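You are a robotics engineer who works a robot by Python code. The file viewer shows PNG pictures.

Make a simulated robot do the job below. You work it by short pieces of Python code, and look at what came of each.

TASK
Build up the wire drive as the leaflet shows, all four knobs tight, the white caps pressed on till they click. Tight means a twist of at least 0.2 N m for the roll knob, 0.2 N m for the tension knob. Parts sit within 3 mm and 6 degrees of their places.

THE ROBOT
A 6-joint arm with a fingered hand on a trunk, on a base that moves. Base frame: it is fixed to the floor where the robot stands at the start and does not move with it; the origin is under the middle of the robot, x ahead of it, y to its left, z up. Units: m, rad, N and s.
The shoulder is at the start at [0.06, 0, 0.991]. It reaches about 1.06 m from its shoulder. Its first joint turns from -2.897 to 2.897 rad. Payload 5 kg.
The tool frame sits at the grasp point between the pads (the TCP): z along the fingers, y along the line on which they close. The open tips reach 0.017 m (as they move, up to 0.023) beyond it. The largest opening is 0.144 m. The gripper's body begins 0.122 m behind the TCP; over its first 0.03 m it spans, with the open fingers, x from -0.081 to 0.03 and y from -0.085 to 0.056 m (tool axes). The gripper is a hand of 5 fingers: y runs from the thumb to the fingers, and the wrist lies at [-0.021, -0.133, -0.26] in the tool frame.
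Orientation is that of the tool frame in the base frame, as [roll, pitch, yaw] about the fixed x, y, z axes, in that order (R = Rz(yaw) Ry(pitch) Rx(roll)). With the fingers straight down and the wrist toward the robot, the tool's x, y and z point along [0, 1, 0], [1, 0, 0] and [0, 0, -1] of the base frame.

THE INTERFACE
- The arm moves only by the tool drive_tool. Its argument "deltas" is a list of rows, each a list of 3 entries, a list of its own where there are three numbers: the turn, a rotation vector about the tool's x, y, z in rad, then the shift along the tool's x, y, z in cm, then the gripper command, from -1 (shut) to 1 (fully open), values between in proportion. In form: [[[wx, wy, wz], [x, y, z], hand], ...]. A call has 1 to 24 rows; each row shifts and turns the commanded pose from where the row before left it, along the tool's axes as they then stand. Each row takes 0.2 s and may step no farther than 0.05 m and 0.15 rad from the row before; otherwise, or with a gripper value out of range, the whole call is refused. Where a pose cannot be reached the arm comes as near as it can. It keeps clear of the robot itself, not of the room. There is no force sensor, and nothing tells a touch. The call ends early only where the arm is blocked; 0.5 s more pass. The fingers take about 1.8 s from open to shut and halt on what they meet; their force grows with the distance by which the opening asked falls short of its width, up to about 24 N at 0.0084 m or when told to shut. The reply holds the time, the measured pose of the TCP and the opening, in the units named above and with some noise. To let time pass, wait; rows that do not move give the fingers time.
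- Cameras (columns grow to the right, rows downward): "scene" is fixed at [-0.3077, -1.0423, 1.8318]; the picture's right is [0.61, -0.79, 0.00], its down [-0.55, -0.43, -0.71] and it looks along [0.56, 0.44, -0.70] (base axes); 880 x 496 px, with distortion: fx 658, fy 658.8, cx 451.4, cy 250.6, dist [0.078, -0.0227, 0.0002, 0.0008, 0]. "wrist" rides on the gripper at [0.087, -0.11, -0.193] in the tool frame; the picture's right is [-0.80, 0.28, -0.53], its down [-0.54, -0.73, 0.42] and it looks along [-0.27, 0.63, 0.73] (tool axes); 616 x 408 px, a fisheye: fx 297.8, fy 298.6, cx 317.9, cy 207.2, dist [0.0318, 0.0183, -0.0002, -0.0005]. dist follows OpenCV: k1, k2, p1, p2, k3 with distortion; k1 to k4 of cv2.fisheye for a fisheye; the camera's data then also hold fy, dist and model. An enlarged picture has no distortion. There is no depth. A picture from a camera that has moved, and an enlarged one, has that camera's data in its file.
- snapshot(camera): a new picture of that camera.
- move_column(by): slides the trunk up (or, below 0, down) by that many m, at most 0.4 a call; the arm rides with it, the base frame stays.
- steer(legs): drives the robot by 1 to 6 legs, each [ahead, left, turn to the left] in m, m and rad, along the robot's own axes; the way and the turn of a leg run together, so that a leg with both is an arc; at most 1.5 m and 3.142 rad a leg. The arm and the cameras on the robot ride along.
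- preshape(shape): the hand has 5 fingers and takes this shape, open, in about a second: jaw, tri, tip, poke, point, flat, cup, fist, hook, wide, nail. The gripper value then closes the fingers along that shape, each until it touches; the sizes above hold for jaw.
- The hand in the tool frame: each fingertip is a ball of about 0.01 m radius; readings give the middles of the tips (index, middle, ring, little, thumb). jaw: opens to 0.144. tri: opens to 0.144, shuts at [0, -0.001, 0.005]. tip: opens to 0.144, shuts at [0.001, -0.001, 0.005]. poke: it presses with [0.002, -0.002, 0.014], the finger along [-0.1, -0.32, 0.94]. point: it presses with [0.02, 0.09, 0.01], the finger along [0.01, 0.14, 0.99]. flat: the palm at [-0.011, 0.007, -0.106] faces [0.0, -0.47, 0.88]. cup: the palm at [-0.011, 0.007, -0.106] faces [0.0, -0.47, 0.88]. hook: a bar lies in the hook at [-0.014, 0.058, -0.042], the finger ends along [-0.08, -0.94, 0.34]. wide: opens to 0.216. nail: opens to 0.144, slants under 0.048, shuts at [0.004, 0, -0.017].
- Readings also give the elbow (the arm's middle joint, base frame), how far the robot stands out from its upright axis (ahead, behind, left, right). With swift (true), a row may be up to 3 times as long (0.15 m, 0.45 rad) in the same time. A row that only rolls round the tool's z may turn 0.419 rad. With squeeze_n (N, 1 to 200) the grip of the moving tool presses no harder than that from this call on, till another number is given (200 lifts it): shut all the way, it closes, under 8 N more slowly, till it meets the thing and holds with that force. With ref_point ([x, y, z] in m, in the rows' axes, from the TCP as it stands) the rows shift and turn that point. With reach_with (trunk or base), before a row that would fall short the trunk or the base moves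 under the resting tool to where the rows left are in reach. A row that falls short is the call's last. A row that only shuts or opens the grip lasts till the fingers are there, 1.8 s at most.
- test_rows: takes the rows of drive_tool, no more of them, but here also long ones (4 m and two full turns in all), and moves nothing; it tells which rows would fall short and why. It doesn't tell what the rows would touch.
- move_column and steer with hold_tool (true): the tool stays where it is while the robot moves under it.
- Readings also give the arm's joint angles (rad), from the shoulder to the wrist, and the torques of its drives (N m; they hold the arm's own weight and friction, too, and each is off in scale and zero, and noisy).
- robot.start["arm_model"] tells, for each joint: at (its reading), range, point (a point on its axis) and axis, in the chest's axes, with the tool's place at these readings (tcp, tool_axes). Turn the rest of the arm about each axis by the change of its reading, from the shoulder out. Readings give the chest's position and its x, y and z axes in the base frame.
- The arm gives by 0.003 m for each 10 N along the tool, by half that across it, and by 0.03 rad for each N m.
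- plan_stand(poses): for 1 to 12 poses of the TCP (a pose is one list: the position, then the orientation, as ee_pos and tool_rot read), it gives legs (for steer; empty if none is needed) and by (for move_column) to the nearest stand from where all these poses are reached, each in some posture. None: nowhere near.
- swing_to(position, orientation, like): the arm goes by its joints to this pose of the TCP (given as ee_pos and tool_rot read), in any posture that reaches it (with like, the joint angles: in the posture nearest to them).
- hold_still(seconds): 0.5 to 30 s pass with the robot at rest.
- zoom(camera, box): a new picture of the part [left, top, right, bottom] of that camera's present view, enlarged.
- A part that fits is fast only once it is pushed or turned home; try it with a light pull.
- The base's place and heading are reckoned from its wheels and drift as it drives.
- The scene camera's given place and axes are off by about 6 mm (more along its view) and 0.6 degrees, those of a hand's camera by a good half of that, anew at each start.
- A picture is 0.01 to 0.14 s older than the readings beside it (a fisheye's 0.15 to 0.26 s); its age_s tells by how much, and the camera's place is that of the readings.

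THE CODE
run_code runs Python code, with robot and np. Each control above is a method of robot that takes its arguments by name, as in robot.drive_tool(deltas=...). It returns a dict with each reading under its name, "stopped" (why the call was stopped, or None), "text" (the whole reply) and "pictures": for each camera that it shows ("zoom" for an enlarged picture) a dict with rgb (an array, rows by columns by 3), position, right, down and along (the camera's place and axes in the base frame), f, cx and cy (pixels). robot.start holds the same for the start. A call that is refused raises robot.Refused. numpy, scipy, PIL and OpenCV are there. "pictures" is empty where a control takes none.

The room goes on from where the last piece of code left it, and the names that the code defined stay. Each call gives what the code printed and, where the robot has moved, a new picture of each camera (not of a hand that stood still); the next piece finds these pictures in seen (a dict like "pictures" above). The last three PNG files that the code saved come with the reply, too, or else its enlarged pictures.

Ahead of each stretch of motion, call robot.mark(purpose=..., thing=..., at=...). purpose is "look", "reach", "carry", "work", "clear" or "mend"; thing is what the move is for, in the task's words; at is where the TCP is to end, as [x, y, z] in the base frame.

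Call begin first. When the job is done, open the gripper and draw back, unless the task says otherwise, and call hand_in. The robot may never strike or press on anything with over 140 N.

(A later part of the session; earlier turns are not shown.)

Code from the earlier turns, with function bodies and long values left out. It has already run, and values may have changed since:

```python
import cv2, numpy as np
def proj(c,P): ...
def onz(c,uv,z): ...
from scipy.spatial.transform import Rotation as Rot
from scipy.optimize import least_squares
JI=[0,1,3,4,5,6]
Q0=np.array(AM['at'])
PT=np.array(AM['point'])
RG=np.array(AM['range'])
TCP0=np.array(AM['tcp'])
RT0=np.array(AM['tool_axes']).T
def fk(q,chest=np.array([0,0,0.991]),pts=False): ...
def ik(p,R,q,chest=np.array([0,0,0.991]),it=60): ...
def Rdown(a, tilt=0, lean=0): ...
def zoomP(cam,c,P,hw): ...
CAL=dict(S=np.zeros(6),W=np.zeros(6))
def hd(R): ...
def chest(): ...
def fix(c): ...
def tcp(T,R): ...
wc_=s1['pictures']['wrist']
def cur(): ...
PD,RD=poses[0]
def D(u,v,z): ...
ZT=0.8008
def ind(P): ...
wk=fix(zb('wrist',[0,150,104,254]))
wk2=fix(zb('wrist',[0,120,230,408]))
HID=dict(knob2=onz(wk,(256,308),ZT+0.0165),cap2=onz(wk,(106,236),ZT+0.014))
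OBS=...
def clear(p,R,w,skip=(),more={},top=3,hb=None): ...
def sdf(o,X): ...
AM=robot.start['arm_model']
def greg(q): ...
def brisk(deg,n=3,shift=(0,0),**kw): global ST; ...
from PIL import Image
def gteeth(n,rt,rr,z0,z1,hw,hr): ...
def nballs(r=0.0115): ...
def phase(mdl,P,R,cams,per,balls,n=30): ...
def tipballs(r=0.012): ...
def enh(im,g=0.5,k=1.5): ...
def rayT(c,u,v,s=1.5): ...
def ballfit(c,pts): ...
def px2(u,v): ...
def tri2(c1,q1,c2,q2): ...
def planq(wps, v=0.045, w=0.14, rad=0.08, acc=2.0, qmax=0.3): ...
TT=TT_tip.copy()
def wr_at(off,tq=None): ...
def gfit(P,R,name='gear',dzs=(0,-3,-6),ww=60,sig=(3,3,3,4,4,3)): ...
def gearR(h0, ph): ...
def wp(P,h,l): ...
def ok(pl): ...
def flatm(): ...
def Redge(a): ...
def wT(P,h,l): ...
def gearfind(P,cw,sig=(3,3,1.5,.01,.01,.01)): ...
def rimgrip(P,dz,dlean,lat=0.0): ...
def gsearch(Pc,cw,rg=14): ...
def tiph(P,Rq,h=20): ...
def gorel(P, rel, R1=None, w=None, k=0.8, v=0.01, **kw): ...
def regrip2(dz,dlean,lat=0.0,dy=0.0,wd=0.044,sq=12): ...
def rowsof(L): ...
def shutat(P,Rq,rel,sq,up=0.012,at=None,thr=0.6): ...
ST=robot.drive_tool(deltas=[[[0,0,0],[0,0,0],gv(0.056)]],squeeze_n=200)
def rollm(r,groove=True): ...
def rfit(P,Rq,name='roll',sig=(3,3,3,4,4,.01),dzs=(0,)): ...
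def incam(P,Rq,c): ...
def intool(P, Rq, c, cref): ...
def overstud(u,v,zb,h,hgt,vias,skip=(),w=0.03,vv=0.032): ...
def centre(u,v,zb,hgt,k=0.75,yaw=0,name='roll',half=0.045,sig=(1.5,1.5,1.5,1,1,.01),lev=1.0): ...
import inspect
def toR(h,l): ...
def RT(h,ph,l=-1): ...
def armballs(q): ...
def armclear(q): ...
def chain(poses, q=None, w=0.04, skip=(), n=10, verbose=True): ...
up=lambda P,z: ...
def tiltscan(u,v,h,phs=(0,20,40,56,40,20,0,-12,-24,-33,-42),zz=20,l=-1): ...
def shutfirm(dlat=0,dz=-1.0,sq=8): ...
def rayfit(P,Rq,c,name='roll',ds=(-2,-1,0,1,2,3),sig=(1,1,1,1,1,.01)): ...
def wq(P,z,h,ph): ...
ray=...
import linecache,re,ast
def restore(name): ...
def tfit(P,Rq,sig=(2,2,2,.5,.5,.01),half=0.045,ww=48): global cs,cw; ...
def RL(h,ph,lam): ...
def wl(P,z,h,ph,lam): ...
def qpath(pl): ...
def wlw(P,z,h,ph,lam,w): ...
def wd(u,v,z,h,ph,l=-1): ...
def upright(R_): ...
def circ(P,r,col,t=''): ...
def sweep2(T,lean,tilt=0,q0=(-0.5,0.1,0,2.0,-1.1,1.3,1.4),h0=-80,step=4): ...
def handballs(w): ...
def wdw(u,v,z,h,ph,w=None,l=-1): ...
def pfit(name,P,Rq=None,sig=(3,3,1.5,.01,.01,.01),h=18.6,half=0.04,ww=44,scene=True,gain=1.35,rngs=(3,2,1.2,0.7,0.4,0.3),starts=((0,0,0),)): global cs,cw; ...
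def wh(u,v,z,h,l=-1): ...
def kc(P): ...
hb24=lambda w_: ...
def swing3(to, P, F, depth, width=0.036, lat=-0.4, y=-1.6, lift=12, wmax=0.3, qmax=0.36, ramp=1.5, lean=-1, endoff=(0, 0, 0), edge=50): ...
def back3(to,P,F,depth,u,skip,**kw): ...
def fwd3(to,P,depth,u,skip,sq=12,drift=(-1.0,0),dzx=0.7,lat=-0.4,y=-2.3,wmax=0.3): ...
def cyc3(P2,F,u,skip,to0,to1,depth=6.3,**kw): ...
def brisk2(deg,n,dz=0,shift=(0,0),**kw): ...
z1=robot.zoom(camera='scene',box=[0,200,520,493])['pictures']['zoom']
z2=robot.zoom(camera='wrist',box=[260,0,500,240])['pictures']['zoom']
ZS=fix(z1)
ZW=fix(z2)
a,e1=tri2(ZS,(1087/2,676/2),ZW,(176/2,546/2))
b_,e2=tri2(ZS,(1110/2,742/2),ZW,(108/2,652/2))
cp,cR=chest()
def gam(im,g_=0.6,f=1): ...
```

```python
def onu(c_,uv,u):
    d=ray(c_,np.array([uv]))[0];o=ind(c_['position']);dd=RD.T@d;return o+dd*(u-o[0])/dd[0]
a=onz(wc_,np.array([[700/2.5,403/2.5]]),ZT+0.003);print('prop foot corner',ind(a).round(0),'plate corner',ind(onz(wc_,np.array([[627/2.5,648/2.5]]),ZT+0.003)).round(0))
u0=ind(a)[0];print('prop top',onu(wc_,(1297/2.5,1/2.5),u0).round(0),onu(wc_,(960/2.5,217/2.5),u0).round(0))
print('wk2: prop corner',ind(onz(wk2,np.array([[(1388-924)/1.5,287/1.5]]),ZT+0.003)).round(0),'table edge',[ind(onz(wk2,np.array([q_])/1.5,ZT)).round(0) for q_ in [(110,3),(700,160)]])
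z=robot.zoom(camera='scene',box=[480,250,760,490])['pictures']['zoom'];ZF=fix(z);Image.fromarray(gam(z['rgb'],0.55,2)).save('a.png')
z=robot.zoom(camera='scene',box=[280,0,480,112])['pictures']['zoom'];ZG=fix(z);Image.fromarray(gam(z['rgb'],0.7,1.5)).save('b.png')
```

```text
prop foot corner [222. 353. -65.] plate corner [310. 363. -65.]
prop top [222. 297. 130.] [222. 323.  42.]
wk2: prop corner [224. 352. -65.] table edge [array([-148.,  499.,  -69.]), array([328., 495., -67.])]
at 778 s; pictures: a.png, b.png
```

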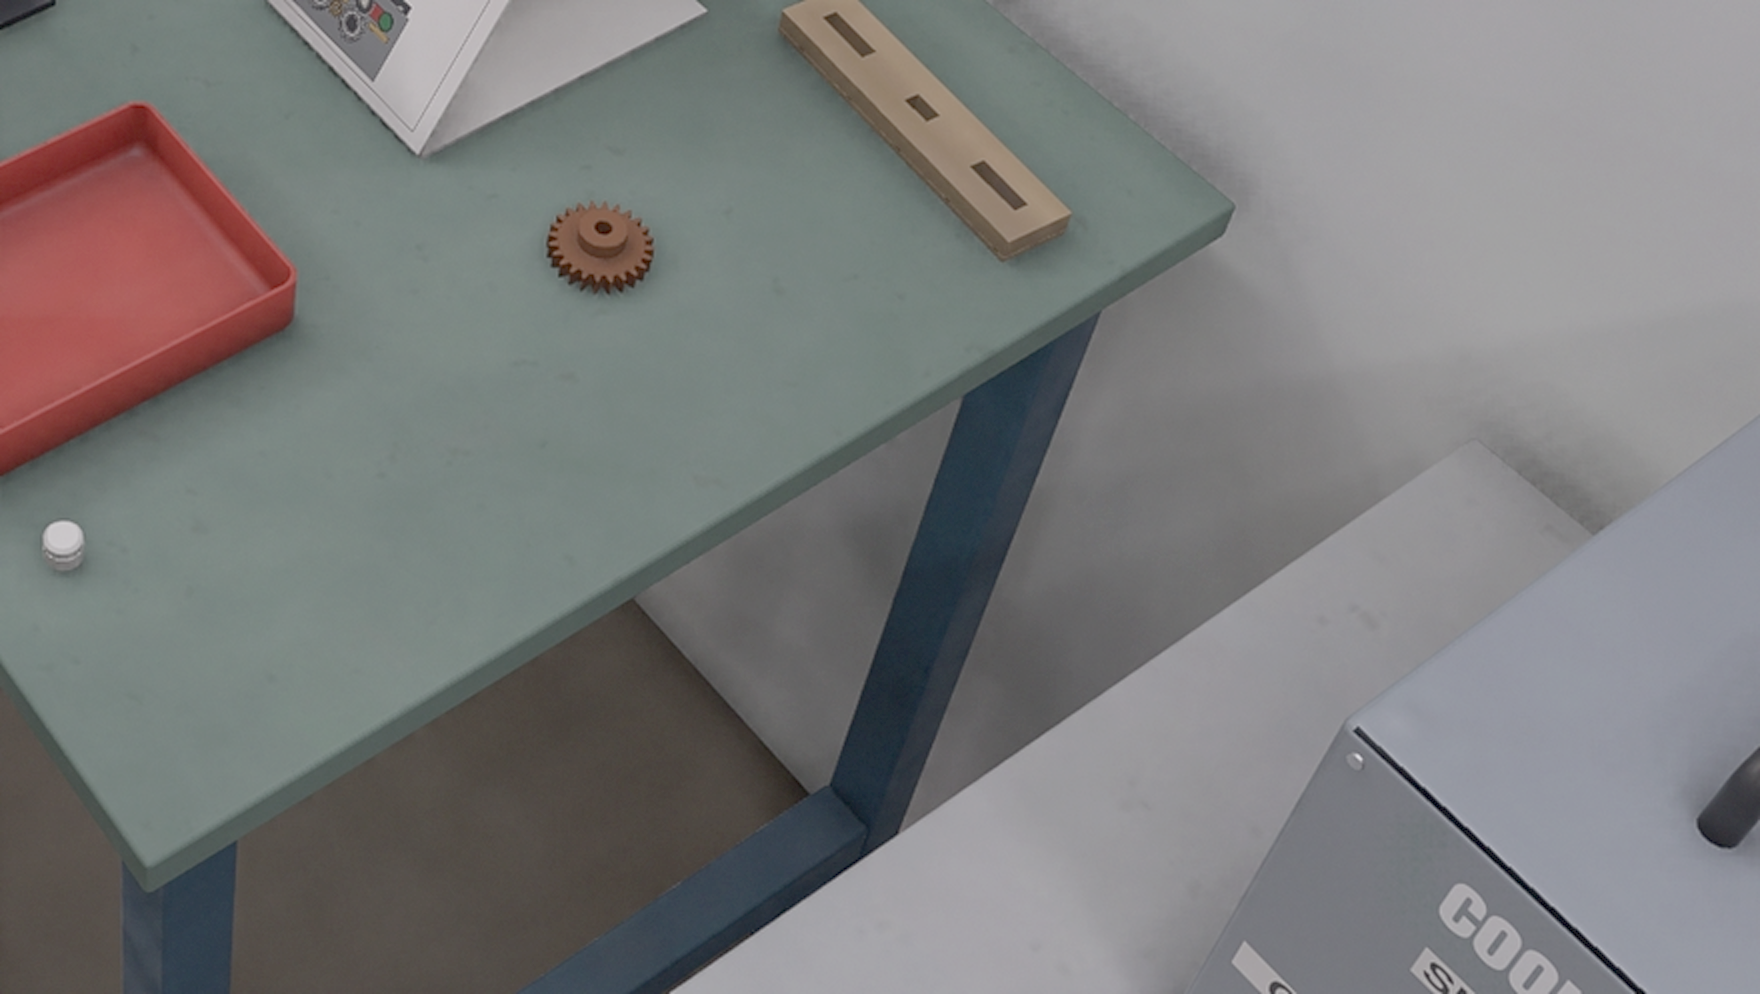

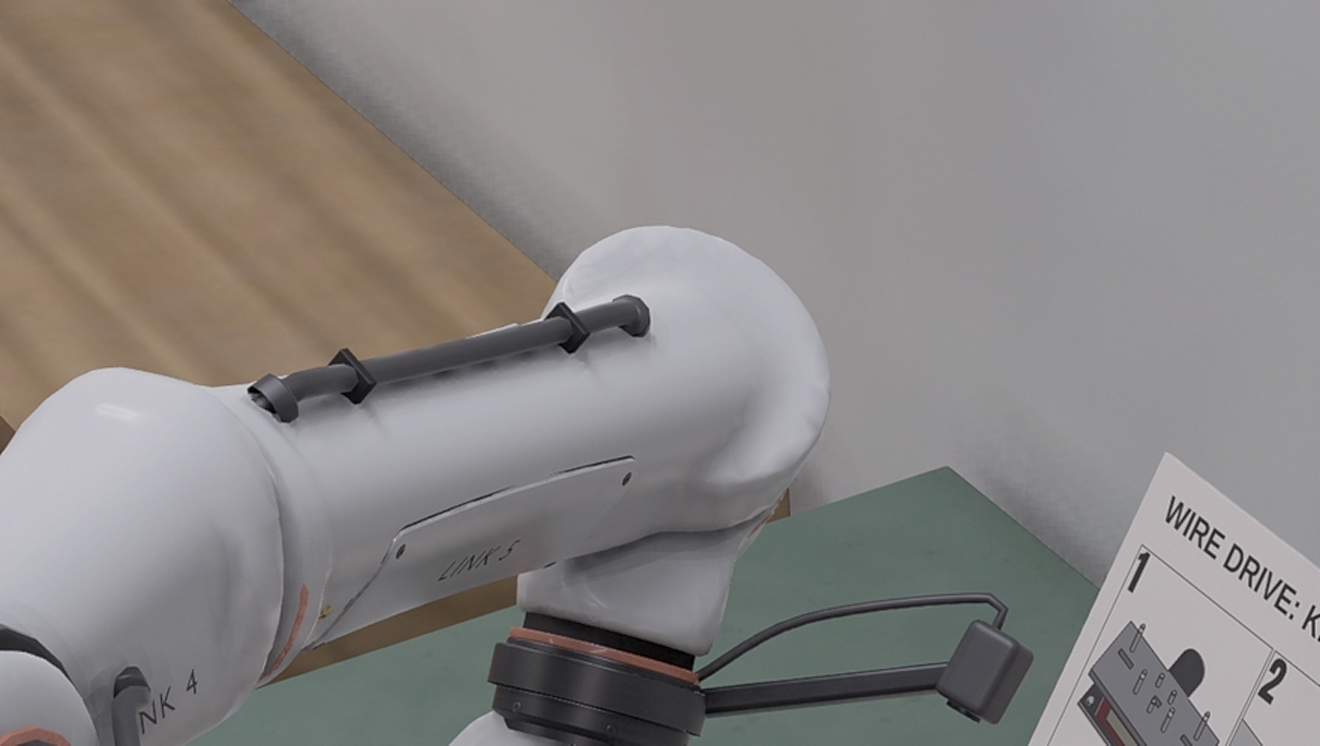

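```python
print([ind(onz(ZF,np.array([q_])/2,0.0)).round(0) for q_ in [(636,602),(806,792)]],'table corners',[ind(onz(ZF,np.array([q_])/2,ZT)).round(0) for q_ in [(1236,207),(148,868)]],ind(onz(ZG,np.array([(947,466)])/1.5,ZT)).round(0))
print(RD[:,2],ind(np.array([cp[0],cp[1],ZT])))
print(robot.start['arm_model'].keys())
```

```text
[array([ 223.,  519., -868.]), array([ 417.,  517., -868.])] table corners [array([554., 495., -67.]), array([ 553., -151.,  -68.])] [-547.  499.  -69.]
[ 0.0015 -0.0028  1.    ] [ 305.8082 -463.3884  -69.7008]
dict_keys(['at', 'range', 'point', 'axis', 'slides', 'tcp', 'tool_axes'])
at 778 s; pictures: none, as the robot has not moved
```

```python
z=robot.zoom(camera='scene',box=[250,0,470,124])['pictures']['zoom'];cz=fix(z);im=gam(z['rgb'],0.8,2).copy()
q=np.array(ST['joint angles']);p_,R_,P_,A_=fk(q,np.zeros(3),True);A=cp+P_@cR.T;AX=A_@cR.T;p,R=cur()
for t in (0,0.25,0.5,0.75): circ(A[3]*(1-t)+A[4]*t,0.045,(255,0,255))
circ(A[4],0.05,(0,255,255),'W');circ(A[5],0.042,(0,255,255),'7')
for s_ in (-1,1): circ(A[4]+AX[4]*0.03*s_,0.004,(255,255,0),'%+d'%s_)
circ(p+R@np.array((0.0913,-0.120,-0.205)),0.017,(0,255,0),'c')
Image.fromarray(im).save('a.png');print(AX[4],(cz['position']-A[4])/np.linalg.norm(cz['position']-A[4]))
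```

```text
[ 0.0854  0.5665 -0.8197] [-0.6237 -0.6149  0.4827]
at 778 s; pictures: a.png
```

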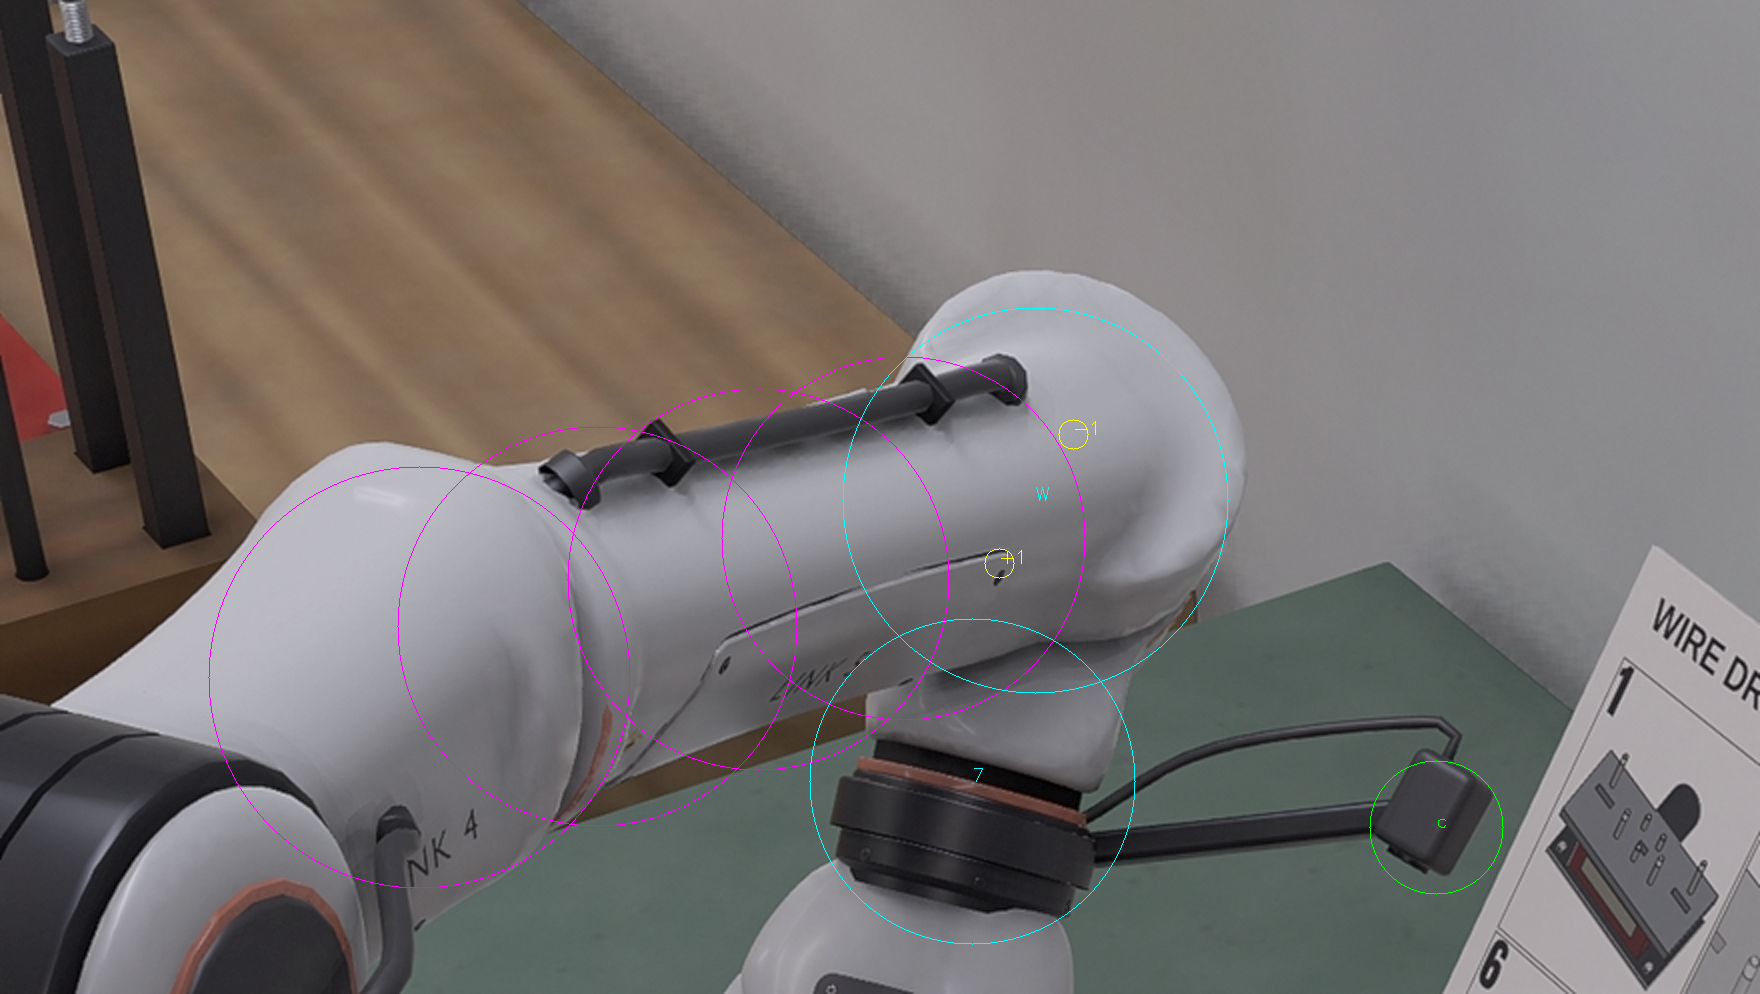

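```python
nrm=np.array([0,0.8686,-0.4954]);alo=np.array([0,0.4954,0.8686])
OBS['leaf']=('o',np.array([94.5,250,62.5])+nrm*4,np.array([212.,152.5,4.5]),OBS['leaf'][3])
a_=np.array([0,297-353,130+65.]);L_=np.linalg.norm(a_);a_/=L_;n_=np.array([0,a_[2],-a_[1]])
OBS['prop']=('o',np.array([94.5,325,32.5])-n_*6,np.array([128.,L_/2,6]),np.c_[[1,0,0],a_,n_])
OBS['wall']=('b',np.array([0,615.,300]),np.array([2000.,100,1500]))
OBS['lfoot']=('b',np.array([95.5,272,-67.5]),np.array([213.,92,2.]))
OBS['holder']=('b',np.array([397,385,-58.]),np.array([110.,22,11.]))
OBS['knob2']=('c',92,403,14,-69,-50);OBS['cap2']=('c',38,415,9,-69,-54)
def fullballs(q,cp_,cR_,w):
    p_,R_,P_,A_=fk(q,np.zeros(3),True);p=cp_+cR_@p_;R=cR_@R_;A=cp_+P_@cR_.T;B,N=handballs(w);B=B.copy();B[N=='wrist',3]=0.058
    X=[p+B[:,:3]@R.T];r=[B[:,3]];n=list(N)
    ts=np.linspace(0,1,16)[:,None];X.append(A[3]*(1-ts)+A[4]*ts);r.append(np.full(16,0.044));n+=['fore']*16
    ts=np.linspace(0,1,6)[:,None];X.append(A[2]*(1-ts)+A[3]*ts);r.append(np.full(6,0.06));n+=['elb']*6
    return (np.vstack(X)-PD)@RD*1000,np.concatenate(r)*1000,n
def fullclear(q,cp_,cR_,w,keys=('leaf','prop','wall'),top=4):
    X,r,n=fullballs(q,cp_,cR_,w);res=[]
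    for k in keys:
        d=sdf(OBS[k],X)-r
        for nm in set(n):
            m=np.array(n)==nm;res.append((round(float(d[m].min()),1),str(nm),k))
    return sorted(res)[:top]
def standAt(ub,vb,dz,hb=-18.3):
    c_=D(ub,vb,0);c_[2]=0.991+dz;return c_,Rot.from_euler('z',hb,degrees=True).as_matrix()
def solve(T,R,cp_,cR_,seeds=([0,0.8,0,1.0,1.0,1.9,-2.4],[0,0.8,0,1.0,-1.2,2.0,1.8])):
    out=[]
    for q0 in seeds:
        q,e_,sv=ik(cR_.T@(tcp(T,R)-cp_),cR_.T@R,np.array(q0,float),np.zeros(3),it=80)
        if e_<1e-4: out.append(q)
    return out
TK=D(92,403,-57.5);res=[]
for ub,vb in [(100,-300),(100,-260),(0,-280)]:
  cp_,cR_=standAt(ub,vb,0.19)
  for h in list(range(72,140,8))+list(range(-130,-50,8)):
    for ph in range(-16,48,4):
        R_=RT(h,ph);c0_=clear(tcp(TK,R_),R_,0.036,skip=[k for k in OBS if k not in('leaf','prop','wall')],hb=handballs,top=1)[0][0]
        if c0_<2: continue
        for q in solve(TK,R_,cp_,cR_)[:1]:
            c_=fullclear(q,cp_,cR_,0.036,top=3);res.append((c_[0][0],ub,vb,h,ph,c_,q.round(2)))
res.sort(key=lambda r:-r[0])
for r in res[:14]: print(r)
print()
for r in [r for r in res if abs(r[4])<=12][:8]: print(r)
```

```text
Traceback (most recent call last):
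  File "code332", line 37, in <module>
    for q in solve(TK,R_,cp_,cR_)[:1]:
             ~~~~~^^^^^^^^^^^^^^^
  File "code332", line 27, in solve
    q,e_,sv=ik(cR_.T@(tcp(T,R)-cp_),cR_.T@R,np.array(q0,float),np.zeros(3),it=80)
            ~~^^^^^^^^^^^^^^^^^^^^^^^^^^^^^^^^^^^^^^^^^^^^^^^^^^^^^^^^^^^^^^^^^^^
  File "code6", line 20, in ik
    p1,R1,P,A=fk(q,chest,True)
              ~~^^^^^^^^^^^^^^
  File "code6", line 11, in fk
    a=AX[j]/np.linalg.norm(AX[j])
      ~~^^^
IndexError: index 6 is out of bounds for axis 0 with size 6
at 778 s; pictures: none, as the robot has not moved
```

```python
src=''.join(linecache.cache['code6'][2]);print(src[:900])
import types,dis
def gnames(co):
    s={i.argval for i in dis.get_instructions(co) if i.opname=='LOAD_GLOBAL'}
    for c__ in co.co_consts:
        if isinstance(c__,types.CodeType): s|=gnames(c__)
    return s
ks_=sorted([k for k in linecache.cache if k.startswith('code')],key=lambda s:int(s[4:]));first_=[k for k in ks_ if 'for f in [insert,measure,centre' in ''.join(linecache.cache[k][2])][0];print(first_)
used_={}
for k,v in list(globals().items()):
    if isinstance(v,types.FunctionType) and v.__code__.co_filename.startswith('code') and int(v.__code__.co_filename[4:])<int(first_[4:]):
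        for n in gnames(v.__code__): used_.setdefault(n,[]).append(k)
asg_=set()
for k in ks_:
    if int(k[4:])>=int(first_[4:]):
        asg_|={i.argval for i in dis.get_instructions(compile(''.join(linecache.cache[k][2]),k,'exec')) if i.opname in('STORE_NAME','STORE_GLOBAL')}
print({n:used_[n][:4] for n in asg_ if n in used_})
```

```text
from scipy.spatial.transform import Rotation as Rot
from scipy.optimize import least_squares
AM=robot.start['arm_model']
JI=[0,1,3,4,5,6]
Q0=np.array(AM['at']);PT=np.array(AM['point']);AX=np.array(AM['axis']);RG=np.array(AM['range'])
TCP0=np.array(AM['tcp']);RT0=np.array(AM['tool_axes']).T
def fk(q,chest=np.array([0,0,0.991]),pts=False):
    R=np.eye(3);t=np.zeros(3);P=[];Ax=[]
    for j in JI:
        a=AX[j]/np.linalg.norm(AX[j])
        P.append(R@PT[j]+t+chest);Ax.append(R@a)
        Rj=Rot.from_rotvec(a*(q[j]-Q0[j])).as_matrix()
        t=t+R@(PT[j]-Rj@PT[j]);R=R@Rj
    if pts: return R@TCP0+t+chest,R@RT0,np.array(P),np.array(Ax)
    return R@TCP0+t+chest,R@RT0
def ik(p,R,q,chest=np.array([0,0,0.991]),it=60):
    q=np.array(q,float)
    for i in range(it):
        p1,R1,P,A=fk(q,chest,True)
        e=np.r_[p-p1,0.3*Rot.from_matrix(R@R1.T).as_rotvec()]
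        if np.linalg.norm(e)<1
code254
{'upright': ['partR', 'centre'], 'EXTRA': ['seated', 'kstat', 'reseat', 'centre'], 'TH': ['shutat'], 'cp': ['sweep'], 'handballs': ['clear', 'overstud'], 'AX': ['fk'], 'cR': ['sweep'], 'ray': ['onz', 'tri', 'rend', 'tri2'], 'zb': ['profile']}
at 778 s; pictures: none, as the robot has not moved
```

```python
AX=np.array(AM['axis'])
res=[]
for ub,vb in [(100,-300),(100,-260),(0,-280)]:
  cp_,cR_=standAt(ub,vb,0.19)
  for h in list(range(72,140,8))+list(range(-130,-50,8)):
    for ph in range(-16,48,4):
        R_=RT(h,ph);c0_=clear(tcp(TK,R_),R_,0.036,skip=[k for k in OBS if k not in('leaf','prop','wall')],hb=handballs,top=1)[0][0]
        if c0_<2: continue
        for q in solve(TK,R_,cp_,cR_)[:1]:
            c_=fullclear(q,cp_,cR_,0.036,top=3);res.append((c_[0][0],ub,vb,h,ph,c_,q.round(2)))
res.sort(key=lambda r:-r[0])
for r in res[:14]: print(r)
print()
for r in [r for r in res if abs(r[4])<=12][:8]: print(r)
```

```text
(11.9, 100, -300, 96, 8, [(11.9, 'wrist', 'wall'), (20.5, 'cam', 'leaf'), (24.1, 'idx', 'prop')], array([ 0.18,  1.17,  0.  ,  1.03,  0.16,  1.57, -2.97]))
(11.9, 100, -260, 96, 8, [(11.9, 'wrist', 'wall'), (20.5, 'cam', 'leaf'), (24.1, 'idx', 'prop')], array([ 0.19,  1.05,  0.  ,  1.25,  0.22,  1.47, -3.  ]))
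(9.8, 100, -260, -74, 32, [(9.8, 'cam', 'wall'), (12.1, 'fore', 'leaf'), (20.2, 'idx', 'wall')], array([-0.29,  1.1 ,  0.  ,  1.25,  2.72, -1.48, -1.17]))
(9.8, 0, -280, -74, 32, [(9.8, 'cam', 'wall'), (11.2, 'fore', 'leaf'), (20.2, 'idx', 'wall')], array([-0.14,  1.1 ,  0.  ,  1.26,  2.59, -1.37, -1.28]))
(9.6, 100, -260, -82, 20, [(9.6, 'cam', 'wall'), (13.1, 'fore', 'leaf'), (13.4, 'wrist', 'leaf')], array([-0.26,  0.99,  0.  ,  1.4 ,  2.68, -1.3 , -1.  ]))
(9.6, 100, -260, -74, 28, [(9.6, 'fore', 'leaf'), (17.6, 'cam', 'wall'), (20.7, 'wrist', 'leaf')], array([-0.29,  1.05,  0.  ,  1.33,  2.67, -1.38, -1.14]))
(9.6, 0, -280, -82, 20, [(9.6, 'cam', 'wall'), (12.3, 'fore', 'leaf'), (13.4, 'wrist', 'leaf')], array([-0.1 ,  1.  ,  0.  ,  1.39,  2.57, -1.2 , -1.12]))
(9.2, 100, -300, 88, 4, [(9.2, 'cam', 'leaf'), (13.0, 'wrist', 'wall'), (26.7, 'fore', 'wall')], array([ 0.18,  1.16,  0.  ,  1.04,  0.2 ,  1.53, -2.8 ]))
(9.2, 100, -260, 88, 4, [(9.2, 'cam', 'leaf'), (12.9, 'wrist', 'wall'), (26.7, 'fore', 'wall')], array([ 0.19,  1.05,  0.  ,  1.26,  0.25,  1.42, -2.84]))
(9.2, 0, -280, 88, 4, [(9.2, 'cam', 'leaf'), (13.0, 'wrist', 'wall'), (26.7, 'fore', 'wall')], array([ 0.32,  1.18,  0.  ,  1.  ,  0.09,  1.64, -2.93]))
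(8.9, 0, -280, 104, 16, [(8.9, 'idx', 'prop'), (24.9, 'wrist', 'wall'), (25.8, 'fore', 'leaf')], array([0.35, 1.17, 0.  , 1.04, 0.08, 1.68, 2.95]))
(8.7, 0, -280, -74, 28, [(8.7, 'fore', 'leaf'), (17.6, 'cam', 'wall'), (20.7, 'wrist', 'leaf')], array([-0.13,  1.04,  0.  ,  1.34,  2.55, -1.27, -1.25]))
(8.6, 100, -300, -82, 20, [(8.6, 'fore', 'leaf'), (9.6, 'cam', 'wall'), (13.4, 'wrist', 'leaf')], array([-0.25,  1.09,  0.  ,  1.21,  2.73, -1.38, -1.06]))
(5.2, 100, -300, 112, 16, [(5.2, 'wrist', 'wall'), (7.3, 'idx', 'prop'), (19.1, 'fore', 'wall')], array([0.19, 1.2 , 0.  , 0.97, 0.08, 1.7 , 2.97]))

(11.9, 100, -300, 96, 8, [(11.9, 'wrist', 'wall'), (20.5, 'cam', 'leaf'), (24.1, 'idx', 'prop')], array([ 0.18,  1.17,  0.  ,  1.03,  0.16,  1.57, -2.97]))
(11.9, 100, -260, 96, 8, [(11.9, 'wrist', 'wall'), (20.5, 'cam', 'leaf'), (24.1, 'idx', 'prop')], array([ 0.19,  1.05,  0.  ,  1.25,  0.22,  1.47, -3.  ]))
(9.2, 100, -300, 88, 4, [(9.2, 'cam', 'leaf'), (13.0, 'wrist', 'wall'), (26.7, 'fore', 'wall')], array([ 0.18,  1.16,  0.  ,  1.04,  0.2 ,  1.53, -2.8 ]))
(9.2, 100, -260, 88, 4, [(9.2, 'cam', 'leaf'), (12.9, 'wrist', 'wall'), (26.7, 'fore', 'wall')], array([ 0.19,  1.05,  0.  ,  1.26,  0.25,  1.42, -2.84]))
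(9.2, 0, -280, 88, 4, [(9.2, 'cam', 'leaf'), (13.0, 'wrist', 'wall'), (26.7, 'fore', 'wall')], array([ 0.32,  1.18,  0.  ,  1.  ,  0.09,  1.64, -2.93]))
(1.8, 100, -300, -90, 12, [(1.8, 'wrist', 'leaf'), (6.0, 'fore', 'leaf'), (8.7, 'cam', 'wall')], array([-0.23,  1.03,  0.  ,  1.3 ,  2.72, -1.3 , -0.9 ]))
(1.8, 100, -260, -90, 12, [(1.8, 'wrist', 'leaf'), (8.7, 'cam', 'wall'), (9.3, 'fore', 'leaf')], array([-0.25,  0.95,  0.  ,  1.48,  2.67, -1.23, -0.84]))
(1.8, 0, -280, -90, 12, [(1.8, 'wrist', 'leaf'), (8.6, 'fore', 'leaf'), (8.7, 'cam', 'wall')], array([-0.08,  0.95,  0.  ,  1.46,  2.56, -1.13, -0.96]))
at 778 s; pictures: none, as the robot has not moved
```

```python
print(CAL)
HB0,HN0=handballs(0.036);HB0=HB0.copy();HB0[HN0=='wrist',3]=0.058
def hmargin(u,v,z,h,ph,l=-1,keys=('leaf','prop','wall')):
    R_=RT(h,ph,l);X=((tcp(D(u,v,z),R_)+HB0[:,:3]@R_.T)-PD)@RD*1000
    ds=[sdf(OBS[k],X)-HB0[:,3]*1000 for k in keys];i=int(np.argmin([d.min() for d in ds]));return round(float(ds[i].min()),1),str(HN0[ds[i].argmin()]),keys[i]
for h in (92,96,100,104,108):
    print(h,[(ph,hmargin(92,403,-57.5,h,ph)[0]) for ph in (6,8,10,12,14,16)])
for h in (96,104,112):
  print('h',h)
  for z in (-30,-10,10,30,60,100,140,180,210):
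    b_=max([(hmargin(92,403+dv_,z,h,ph),dv_,ph) for dv_ in (0,10,20,30,45) for ph in range(4,36,2)]);print('   ',z,b_)
```

```text
{'S': array([-0.006 , -0.0058,  0.0044, -0.0085, -0.0019,  0.0046]), 'W': array([ 0.003 , -0.0003,  0.0063,  0.0008, -0.0018,  0.    ]), 'V': {'W0': array([ 0.0002, -0.0078,  0.0002,  0.0018,  0.0001, -0.0004]), 'W1': array([-0.0003,  0.0008, -0.0001, -0.002 ,  0.0007,  0.0015]), 'W2': array([ 0.0005,  0.0004, -0.0004,  0.0006, -0.0003, -0.0009]), 'W4': array([-0.    , -0.0011,  0.0007, -0.0003, -0.0003,  0.0003])}}
92 [(6, 12.6), (8, 10.9), (10, 7.6), (12, 4.6), (14, 1.7), (16, -0.9)]
96 [(6, 3.5), (8, 11.9), (10, 17.4), (12, 14.4), (14, 11.8), (16, 9.3)]
100 [(6, -5.3), (8, 2.8), (10, 10.9), (12, 16.7), (14, 13.4), (16, 10.1)]
104 [(6, -13.8), (8, -6.0), (10, 1.8), (12, 9.5), (14, 12.1), (16, 8.9)]
108 [(6, -22.0), (8, -14.5), (10, -7.1), (12, 0.3), (14, 7.6), (16, 7.9)]
h 96
    -30 ((27.5, 'cam', 'leaf'), 45, 24)
    -10 ((19.0, 'cam', 'leaf'), 45, 22)
    10 ((10.8, 'cam', 'leaf'), 45, 20)
    30 ((11.9, 'wrist', 'wall'), 0, 8)
    60 ((23.9, 'cam', 'leaf'), 20, 16)
    100 ((32.7, 'wrist', 'wall'), 45, 24)
    140 ((40.9, 'lit', 'wall'), 45, 28)
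    180 ((53.0, 'lit', 'wall'), 30, 26)
    210 ((63.3, 'idx', 'leaf'), 20, 28)
h 104
    -30 ((31.6, 'wrist', 'wall'), 45, 30)
    -10 ((34.2, 'wrist', 'leaf'), 45, 32)
    10 ((28.4, 'cam', 'leaf'), 45, 30)
    30 ((18.9, 'cam', 'leaf'), 45, 28)
    60 ((20.1, 'wrist', 'wall'), 20, 20)
    100 ((25.7, 'idx', 'leaf'), 45, 30)
    140 ((35.2, 'idx', 'leaf'), 45, 32)
    180 ((46.6, 'wrist', 'wall'), 30, 30)
    210 ((58.2, 'idx', 'leaf'), 20, 32)
h 112
    -30 ((21.8, 'wrist', 'wall'), 30, 30)
    -10 ((26.4, 'idx', 'prop'), 30, 32)
    10 ((29.2, 'idx', 'prop'), 30, 34)
    30 ((31.1, 'cam', 'leaf'), 30, 34)
    60 ((21.8, 'wrist', 'wall'), 30, 30)
    100 ((19.3, 'wrist', 'wall'), 45, 34)
    140 ((22.7, 'idx', 'leaf'), 30, 32)
    180 ((36.4, 'idx', 'leaf'), 20, 32)
    210 ((48.1, 'wrist', 'wall'), 10, 32)
at 778 s; pictures: none, as the robot has not moved
```

```python
ODO={'R':np.eye(3),'t':np.zeros(3)}
def odo(c):
    o=dict(c);o['position']=ODO['R']@np.array(c['position'])+ODO['t']
    for k in ('right','down','along'): o[k]=ODO['R']@np.array(c[k])
    return o
def camd(p): return {a:b for a,b in odo(p).items() if a!='rgb'}
_zoomP0=zoomP if '_zoomP0' not in globals() else _zoomP0
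def zoomP(cam,c,P,hw):
    z_=_zoomP0(cam,c,P,hw);return odo(z_) if cam=='wrist' else z_
def chest(): return ODO['R']@np.array(ST['chest position'])+ODO['t'],ODO['R']@np.array(ST['chest axes']).T
def fullballs(q,cp_,cR_,w):
    p_,R_,P_,A_=fk(q,np.zeros(3),True);p=cp_+cR_@p_;R=cR_@R_;J_=cp_+P_@cR_.T;a6=cR_@A_[4];B,N=handballs(w);m=N!='wrist';B=B[m];n=list(N[m])
    X=[p+B[:,:3]@R.T];r=[B[:,3]]
    X.append(np.array([J_[4]-a6*0.012,J_[4]+a6*0.018]));r.append(np.array([0.051,0.047]));n+=['wrist']*2
    ts=np.linspace(0,1,16)[:,None];X.append(J_[3]*(1-ts)+J_[4]*ts);r.append(np.full(16,0.044));n+=['fore']*16
    ts=np.linspace(0,1,6)[:,None];X.append(J_[2]*(1-ts)+J_[3]*ts);r.append(np.full(6,0.06));n+=['elb']*6
    return (np.vstack(X)-PD)@RD*1000,np.concatenate(r)*1000,n
for ub,vb in [(120,-325),(140,-310),(120,-295)]:
    cp_,cR_=standAt(ub,vb,0.19,hb=0.2);print('stand',ub,vb)
    for z,dv_,h,ph in [(-57.5,0,94,9),(-57.5,0,96,10),(-57.5,0,97,10),(-57.5,0,98,11),(-30,10,96,12),(0,20,96,14),(0,40,96,19),(20,20,96,13),(60,20,94,15),(140,30,90,20),(215,20,85,20)]:
        qs=solve(D(92,403+dv_,z),RT(h,ph),cp_,cR_,seeds=([0.4,1.1,0,1.1,0.2,1.5,-2.8],))
        print('  ',z,dv_,h,ph,(fullclear(qs[0],cp_,cR_,0.036,top=3),qs[0].round(2)) if qs else None)
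```

```text
stand 120 -325
   -57.5 0 94 9 ([(14.1, 'cam', 'leaf'), (20.0, 'wrist', 'wall'), (24.2, 'fore', 'leaf')], array([ 0.5 ,  1.24,  0.  ,  0.89,  0.17,  1.61, -2.93]))
   -57.5 0 96 10 ([(17.4, 'cam', 'leaf'), (19.6, 'wrist', 'wall'), (21.8, 'idx', 'prop')], array([ 0.5 ,  1.24,  0.  ,  0.88,  0.16,  1.62, -2.97]))
   -57.5 0 97 10 ([(17.4, 'wrist', 'wall'), (19.8, 'cam', 'leaf'), (21.3, 'idx', 'prop')], array([ 0.5 ,  1.25,  0.  ,  0.87,  0.14,  1.64, -2.98]))
   -57.5 0 98 11 None
   -30 10 96 12 ([(9.5, 'cam', 'leaf'), (17.7, 'wrist', 'wall'), (32.4, 'fore', 'wall')], array([ 0.5 ,  1.2 ,  0.  ,  0.89,  0.17,  1.64, -2.98]))
   0 20 96 14 ([(0.6, 'cam', 'leaf'), (15.8, 'wrist', 'wall'), (30.6, 'stalk', 'leaf')], array([ 0.51,  1.16,  0.  ,  0.89,  0.17,  1.66, -3.  ]))
   0 40 96 19 None
   20 20 96 13 ([(3.4, 'cam', 'leaf'), (11.9, 'wrist', 'wall'), (26.6, 'fore', 'wall')], array([ 0.51,  1.14,  0.  ,  0.87,  0.14,  1.71, -2.98]))
   60 20 94 15 ([(24.6, 'cam', 'leaf'), (24.8, 'wrist', 'wall'), (28.9, 'p1', 'leaf')], array([ 0.51,  1.04,  0.  ,  0.97,  0.18,  1.68, -2.97]))
   140 30 90 20 ([(44.1, 'p4', 'wall'), (44.3, 'idx', 'leaf'), (44.4, 'lit', 'wall')], array([ 0.53,  0.88,  0.  ,  1.07,  0.26,  1.64, -2.93]))
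   215 20 85 20 ([(54.5, 'lit', 'wall'), (55.8, 'p4', 'wall'), (66.8, 'palm', 'wall')], array([ 0.54,  0.73,  0.  ,  1.13,  0.26,  1.65, -2.82]))
stand 140 -310
   -57.5 0 94 9 ([(14.1, 'cam', 'leaf'), (20.1, 'wrist', 'wall'), (24.4, 'idx', 'prop')], array([ 0.47,  1.17,  0.  ,  1.02,  0.22,  1.53, -2.92]))
   -57.5 0 96 10 ([(17.4, 'cam', 'leaf'), (19.7, 'wrist', 'wall'), (21.8, 'idx', 'prop')], array([ 0.48,  1.18,  0.  ,  1.01,  0.21,  1.54, -2.96]))
   -57.5 0 97 10 ([(17.5, 'wrist', 'wall'), (19.8, 'cam', 'leaf'), (21.3, 'idx', 'prop')], array([ 0.47,  1.18,  0.  ,  1.  ,  0.19,  1.56, -2.97]))
   -57.5 0 98 11 ([(19.2, 'idx', 'prop'), (19.2, 'wrist', 'wall'), (20.9, 'cam', 'leaf')], array([ 0.48,  1.18,  0.  ,  1.01,  0.2 ,  1.56, -3.  ]))
   -30 10 96 12 ([(9.5, 'cam', 'leaf'), (17.8, 'wrist', 'wall'), (32.4, 'fore', 'wall')], array([ 0.48,  1.14,  0.  ,  1.02,  0.22,  1.56, -2.98]))
   0 20 96 14 ([(0.7, 'cam', 'leaf'), (15.9, 'wrist', 'wall'), (30.6, 'stalk', 'leaf')], array([ 0.49,  1.09,  0.  ,  1.02,  0.22,  1.58, -2.99]))
   0 40 96 19 None
   20 20 96 13 ([(3.4, 'cam', 'leaf'), (12.0, 'wrist', 'wall'), (26.6, 'fore', 'wall')], array([ 0.48,  1.07,  0.  ,  1.01,  0.19,  1.63, -2.97]))
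   60 20 94 15 ([(24.6, 'cam', 'leaf'), (24.9, 'wrist', 'wall'), (28.9, 'p1', 'leaf')], array([ 0.49,  0.97,  0.  ,  1.09,  0.23,  1.6 , -2.96]))
   140 30 90 20 ([(44.1, 'p4', 'wall'), (44.3, 'idx', 'leaf'), (44.4, 'lit', 'wall')], array([ 0.51,  0.82,  0.  ,  1.18,  0.3 ,  1.58, -2.92]))
   215 20 85 20 ([(54.5, 'lit', 'wall'), (55.8, 'p4', 'wall'), (66.8, 'palm', 'wall')], array([ 0.51,  0.67,  0.  ,  1.23,  0.29,  1.59, -2.81]))
stand 120 -295
   -57.5 0 94 9 ([(14.1, 'cam', 'leaf'), (19.8, 'wrist', 'wall'), (24.4, 'idx', 'prop')], array([ 0.51,  1.14,  0.  ,  1.09,  0.22,  1.51, -2.96]))
   -57.5 0 96 10 ([(17.4, 'cam', 'leaf'), (19.3, 'wrist', 'wall'), (21.8, 'idx', 'prop')], array([ 0.51,  1.14,  0.  ,  1.09,  0.21,  1.53, -3.  ]))
   -57.5 0 97 10 None
   -57.5 0 98 11 None
   -30 10 96 12 None
   0 20 96 14 None
   0 40 96 19 None
   20 20 96 13 None
   60 20 94 15 ([(24.5, 'wrist', 'wall'), (24.6, 'cam', 'leaf'), (28.9, 'p1', 'leaf')], array([ 0.52,  0.94,  0.  ,  1.16,  0.22,  1.6 , -3.  ]))
   140 30 90 20 ([(44.1, 'p4', 'wall'), (44.3, 'idx', 'leaf'), (44.4, 'lit', 'wall')], array([ 0.54,  0.78,  0.  ,  1.23,  0.29,  1.58, -2.97]))
   215 20 85 20 ([(54.5, 'lit', 'wall'), (55.8, 'p4', 'wall'), (66.8, 'palm', 'wall')], array([ 0.54,  0.64,  0.  ,  1.28,  0.29,  1.6 , -2.85]))
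at 778 s; pictures: none, as the robot has not moved
```

```python
import time
_AXn=[AX[j]/np.linalg.norm(AX[j]) for j in JI]
def _rod(a,t): K=np.array([[0,-a[2],a[1]],[a[2],0,-a[0]],[-a[1],a[0],0]]);return np.eye(3)+np.sin(t)*K+(1-np.cos(t))*K@K
def fk6(x):
    R=np.eye(3);t=np.zeros(3);P=[];Ax=[]
    for i,j in enumerate(JI):
        P.append(R@PT[j]+t);Ax.append(R@_AXn[i]);Rj=_rod(_AXn[i],x[i]-Q0[j]);t=t+R@(PT[j]-Rj@PT[j]);R=R@Rj
    return R@TCP0+t,R@RT0,np.array(P),np.array(Ax)
_B,_N=handballs(0.036);_m=(_N!='wrist')&((np.arange(len(_N))%3==0)|np.isin(_N,['cam','w2','palm','p1','p4','stalk']));GB=_B[_m];GN=list(_N[_m])+['wrist']*2+['fore']*12
GR=np.r_[GB[:,3],0.051,0.047,np.full(12,0.044)]*1000;_ts=np.linspace(0.3,1,12)[:,None]
GK=('leaf','prop','wall','brown1')
def gapd(x,cp_,cR_):
    p_,R_,P_,A_=fk6(x);X=np.vstack([p_+GB[:,:3]@R_.T,P_[4]-A_[4]*0.012,P_[4]+A_[4]*0.018,P_[3]*(1-_ts)+P_[4]*_ts]);X=((cp_+X@cR_.T)-PD)@RD*1000
    return np.array([sdf(OBS[k],X)-GR for k in GK]),X
def posof(x,cp_,cR_):
    p_,R_,_,_=fk6(x);p=cp_+cR_@p_;R=cR_@R_;h=hd(R);e=Rot.from_matrix(Rdown(h).T@R).as_rotvec(degrees=True);return p,R,ind(p+R@TT).round(0),round(h),e[:2].round(0)
def optpath(xs,cp_,cR_,mt=24,ws=(6,25),free0=True,it=40,zmin=-44):
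    xs=np.array(xs);n=len(xs);lo=RG[JI,0]+0.06;hi=RG[JI,1]-0.06;i0=0 if free0 else 1
    def unpack(v): o=xs.copy();o[i0:-1]=v.reshape(-1,6);return o
    def f(v):
        o=unpack(v);r=[]
        for i in range(n-1):
            for t in (0,0.33,0.67):
                d,X=gapd(o[i]*(1-t)+o[i+1]*t,cp_,cR_);r.append(np.r_[np.maximum(0,mt-d.min(1))**1.5*0.3,max(0,zmin-8-X[:len(GB),2].min())])
        d,X=gapd(o[0],cp_,cR_);w_=np.array([3,3,3,1,1,1.])
        return np.r_[np.concatenate(r),(np.diff(o,axis=0)*w_).ravel()*ws[0],(np.diff(o,2,axis=0)*w_).ravel()*ws[1],max(0,222-X[:len(GB),2].min())]
    from scipy.sparse import lil_matrix
    v0=np.clip(xs[i0:-1],lo+1e-4,hi-1e-4).ravel();m=len(f(v0));S_=lil_matrix((m,len(v0)),dtype=int)
    def dep(r0,r1,idx):
        for i in idx:
            if i0<=i<n-1: S_[r0:r1,(i-i0)*6:(i-i0+1)*6]=1
    k=0
    for i in range(n-1): dep(k,k+15,(i,i+1));k+=15
    for i in range(n-1): dep(k,k+6,(i,i+1));k+=6
    for i in range(n-2): dep(k,k+6,(i,i+1,i+2));k+=6
    dep(k,k+1,(0,))
    r=least_squares(f,v0,bounds=(np.tile(lo,n-1-i0),np.tile(hi,n-1-i0)),jac_sparsity=S_,max_nfev=it,diff_step=1e-4);return unpack(r.x),r.cost
def showpath(o,cp_,cR_):
    for i,x in enumerate(o):
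        ds=[gapd(x*(1-t)+o[min(i+1,len(o)-1)]*t,cp_,cR_)[0] for t in (0,0.25,0.5,0.75)];d=np.min(ds,0)
        print(*posof(x,cp_,cR_)[2:],x.round(2),[(round(d[k].min()),GN[d[k].argmin()]) for k in range(3)])
cp_,cR_=standAt(140,-315,0.19,hb=0.2)
def q6of(u,v,z,h,ph,l=-1,q0=(0.4,1.1,0,1.1,0.2,1.5,-2.8)):
    R_=RT(h,ph,l);q,e_,sv=ik(cR_.T@(tcp(D(u,v,z),R_)-cp_),cR_.T@R_,np.array(q0,float),np.zeros(3),it=80);return q[JI]
xg=q6of(92,403,-40,95,9)
for name,pts in [('top',[(92,425,235,80,18),(92,425,120,90,18),(92,420,40,95,13),(92,410,-10,95,11)]),('side',[(150,425,235,75,15),(180,420,110,85,14),(190,405,20,90,8),(160,403,-30,95,9)])]:
    kx=np.array([q6of(*a) for a in pts]+[xg]);xs=np.stack([np.interp(np.linspace(0,4,11),np.arange(5),kx[:,k]) for k in range(6)],1)
    t0=time.time();o,c_=optpath(xs,cp_,cR_);print(name,c_,time.time()-t0);showpath(o,cp_,cR_);globals()['O_'+name]=o
```

```text
top 78.77032138746827 9.084653854370117
[-204.  394.  230.] 106 [  2. -21.] [ 0.06  0.76  1.03  0.26  1.56 -2.67] [(92, np.str_('thumb')), (188, np.str_('thumb')), (57, 'wrist')]
[-184.  415.  189.] 107 [  6. -22.] [ 0.07  0.81  1.04  0.25  1.48 -2.71] [(74, np.str_('idx')), (173, np.str_('thumb')), (48, 'wrist')]
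[-164.  433.  149.] 107 [  9. -23.] [ 0.09  0.85  1.05  0.25  1.41 -2.76] [(48, np.str_('p1')), (144, np.str_('p1')), (42, 'wrist')]
[-143.  448.  110.] 108 [ 12. -24.] [ 0.11  0.9   1.06  0.25  1.33 -2.81] [(35, np.str_('p1')), (116, np.str_('p1')), (32, np.str_('thumb'))]
[-124.  460.   74.] 109 [ 14. -25.] [ 0.13  0.95  1.06  0.27  1.27 -2.86] [(34, np.str_('cam')), (96, np.str_('p1')), (24, np.str_('thumb'))]
[-104.  466.   38.] 108 [ 14. -25.] [ 0.16  0.99  1.07  0.31  1.22 -2.9 ] [(22, np.str_('cam')), (76, np.str_('cam')), (23, np.str_('thumb'))]
[-83. 467.   5.] 106 [ 12. -25.] [ 0.2   1.04  1.08  0.37  1.19 -2.93] [(23, np.str_('cam')), (55, np.str_('cam')), (23, np.str_('thumb'))]
[-59. 466. -22.] 101 [  8. -25.] [ 0.25  1.08  1.09  0.45  1.18 -2.94] [(31, np.str_('cam')), (41, np.str_('cam')), (24, np.str_('lit'))]
[-25. 462. -39.] 96 [  4. -23.] [ 0.31  1.12  1.08  0.48  1.22 -2.94] [(31, np.str_('cam')), (33, np.str_('cam')), (22, 'wrist')]
[ 21. 448. -45.] 94 [  1. -19.] [ 0.39  1.15  1.05  0.42  1.33 -2.94] [(14, np.str_('cam')), (31, np.str_('cam')), (18, 'wrist')]
[ 92. 403. -40.] 95 [-1. -9.] [ 0.47  1.17  0.99  0.18  1.58 -2.92] [(8, np.str_('cam')), (29, np.str_('idx')), (18, 'wrist')]
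side 177.89654244288192 9.489876747131348
[204. 443. 234.] 70 [ -8. -15.] [ 0.69  0.82  0.97  0.29  1.76 -2.67] [(91, np.str_('idx')), (147, np.str_('idx')), (24, np.str_('lit'))]
[214. 438. 180.] 74 [ -4. -14.] [ 0.68  0.89  0.96  0.22  1.74 -2.74] [(64, np.str_('idx')), (120, np.str_('idx')), (28, np.str_('lit'))]
[222. 432. 131.] 78 [ -1. -13.] [ 0.67  0.95  0.95  0.17  1.72 -2.8 ] [(45, np.str_('idx')), (97, np.str_('idx')), (31, np.str_('p4'))]
[228. 429.  89.] 82 [  1. -12.] [ 0.66  1.    0.94  0.13  1.69 -2.86] [(36, np.str_('p1')), (81, np.str_('idx')), (32, np.str_('p4'))]
[231. 431.  53.] 85 [  4. -13.] [ 0.65  1.05  0.93  0.11  1.64 -2.9 ] [(36, np.str_('p1')), (73, np.str_('idx')), (30, 'wrist')]
[231. 439.  22.] 88 [  7. -14.] [ 0.63  1.1   0.92  0.11  1.57 -2.93] [(29, np.str_('cam')), (69, np.str_('idx')), (25, 'wrist')]
[222. 451.  -7.] 90 [  9. -15.] [ 0.61  1.13  0.92  0.13  1.49 -2.94] [(19, np.str_('cam')), (66, np.str_('idx')), (20, np.str_('p4'))]
[195. 460. -37.] 92 [ 11. -17.] [ 0.56  1.16  0.93  0.18  1.39 -2.94] [(18, np.str_('cam')), (64, np.str_('idx')), (19, np.str_('lit'))]
[128. 455. -43.] 90 [  3. -18.] [ 0.52  1.17  0.97  0.31  1.4  -2.94] [(22, np.str_('cam')), (43, np.str_('cam')), (20, np.str_('p4'))]
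[ 96. 453. -46.] 90 [  0. -18.] [ 0.49  1.18  0.99  0.37  1.4  -2.94] [(12, np.str_('cam')), (37, np.str_('idx')), (18, 'wrist')]
[ 92. 403. -40.] 95 [-1. -9.] [ 0.47  1.17  0.99  0.18  1.58 -2.92] [(8, np.str_('cam')), (29, np.str_('idx')), (18, 'wrist')]
at 778 s; pictures: none, as the robot has not moved
```

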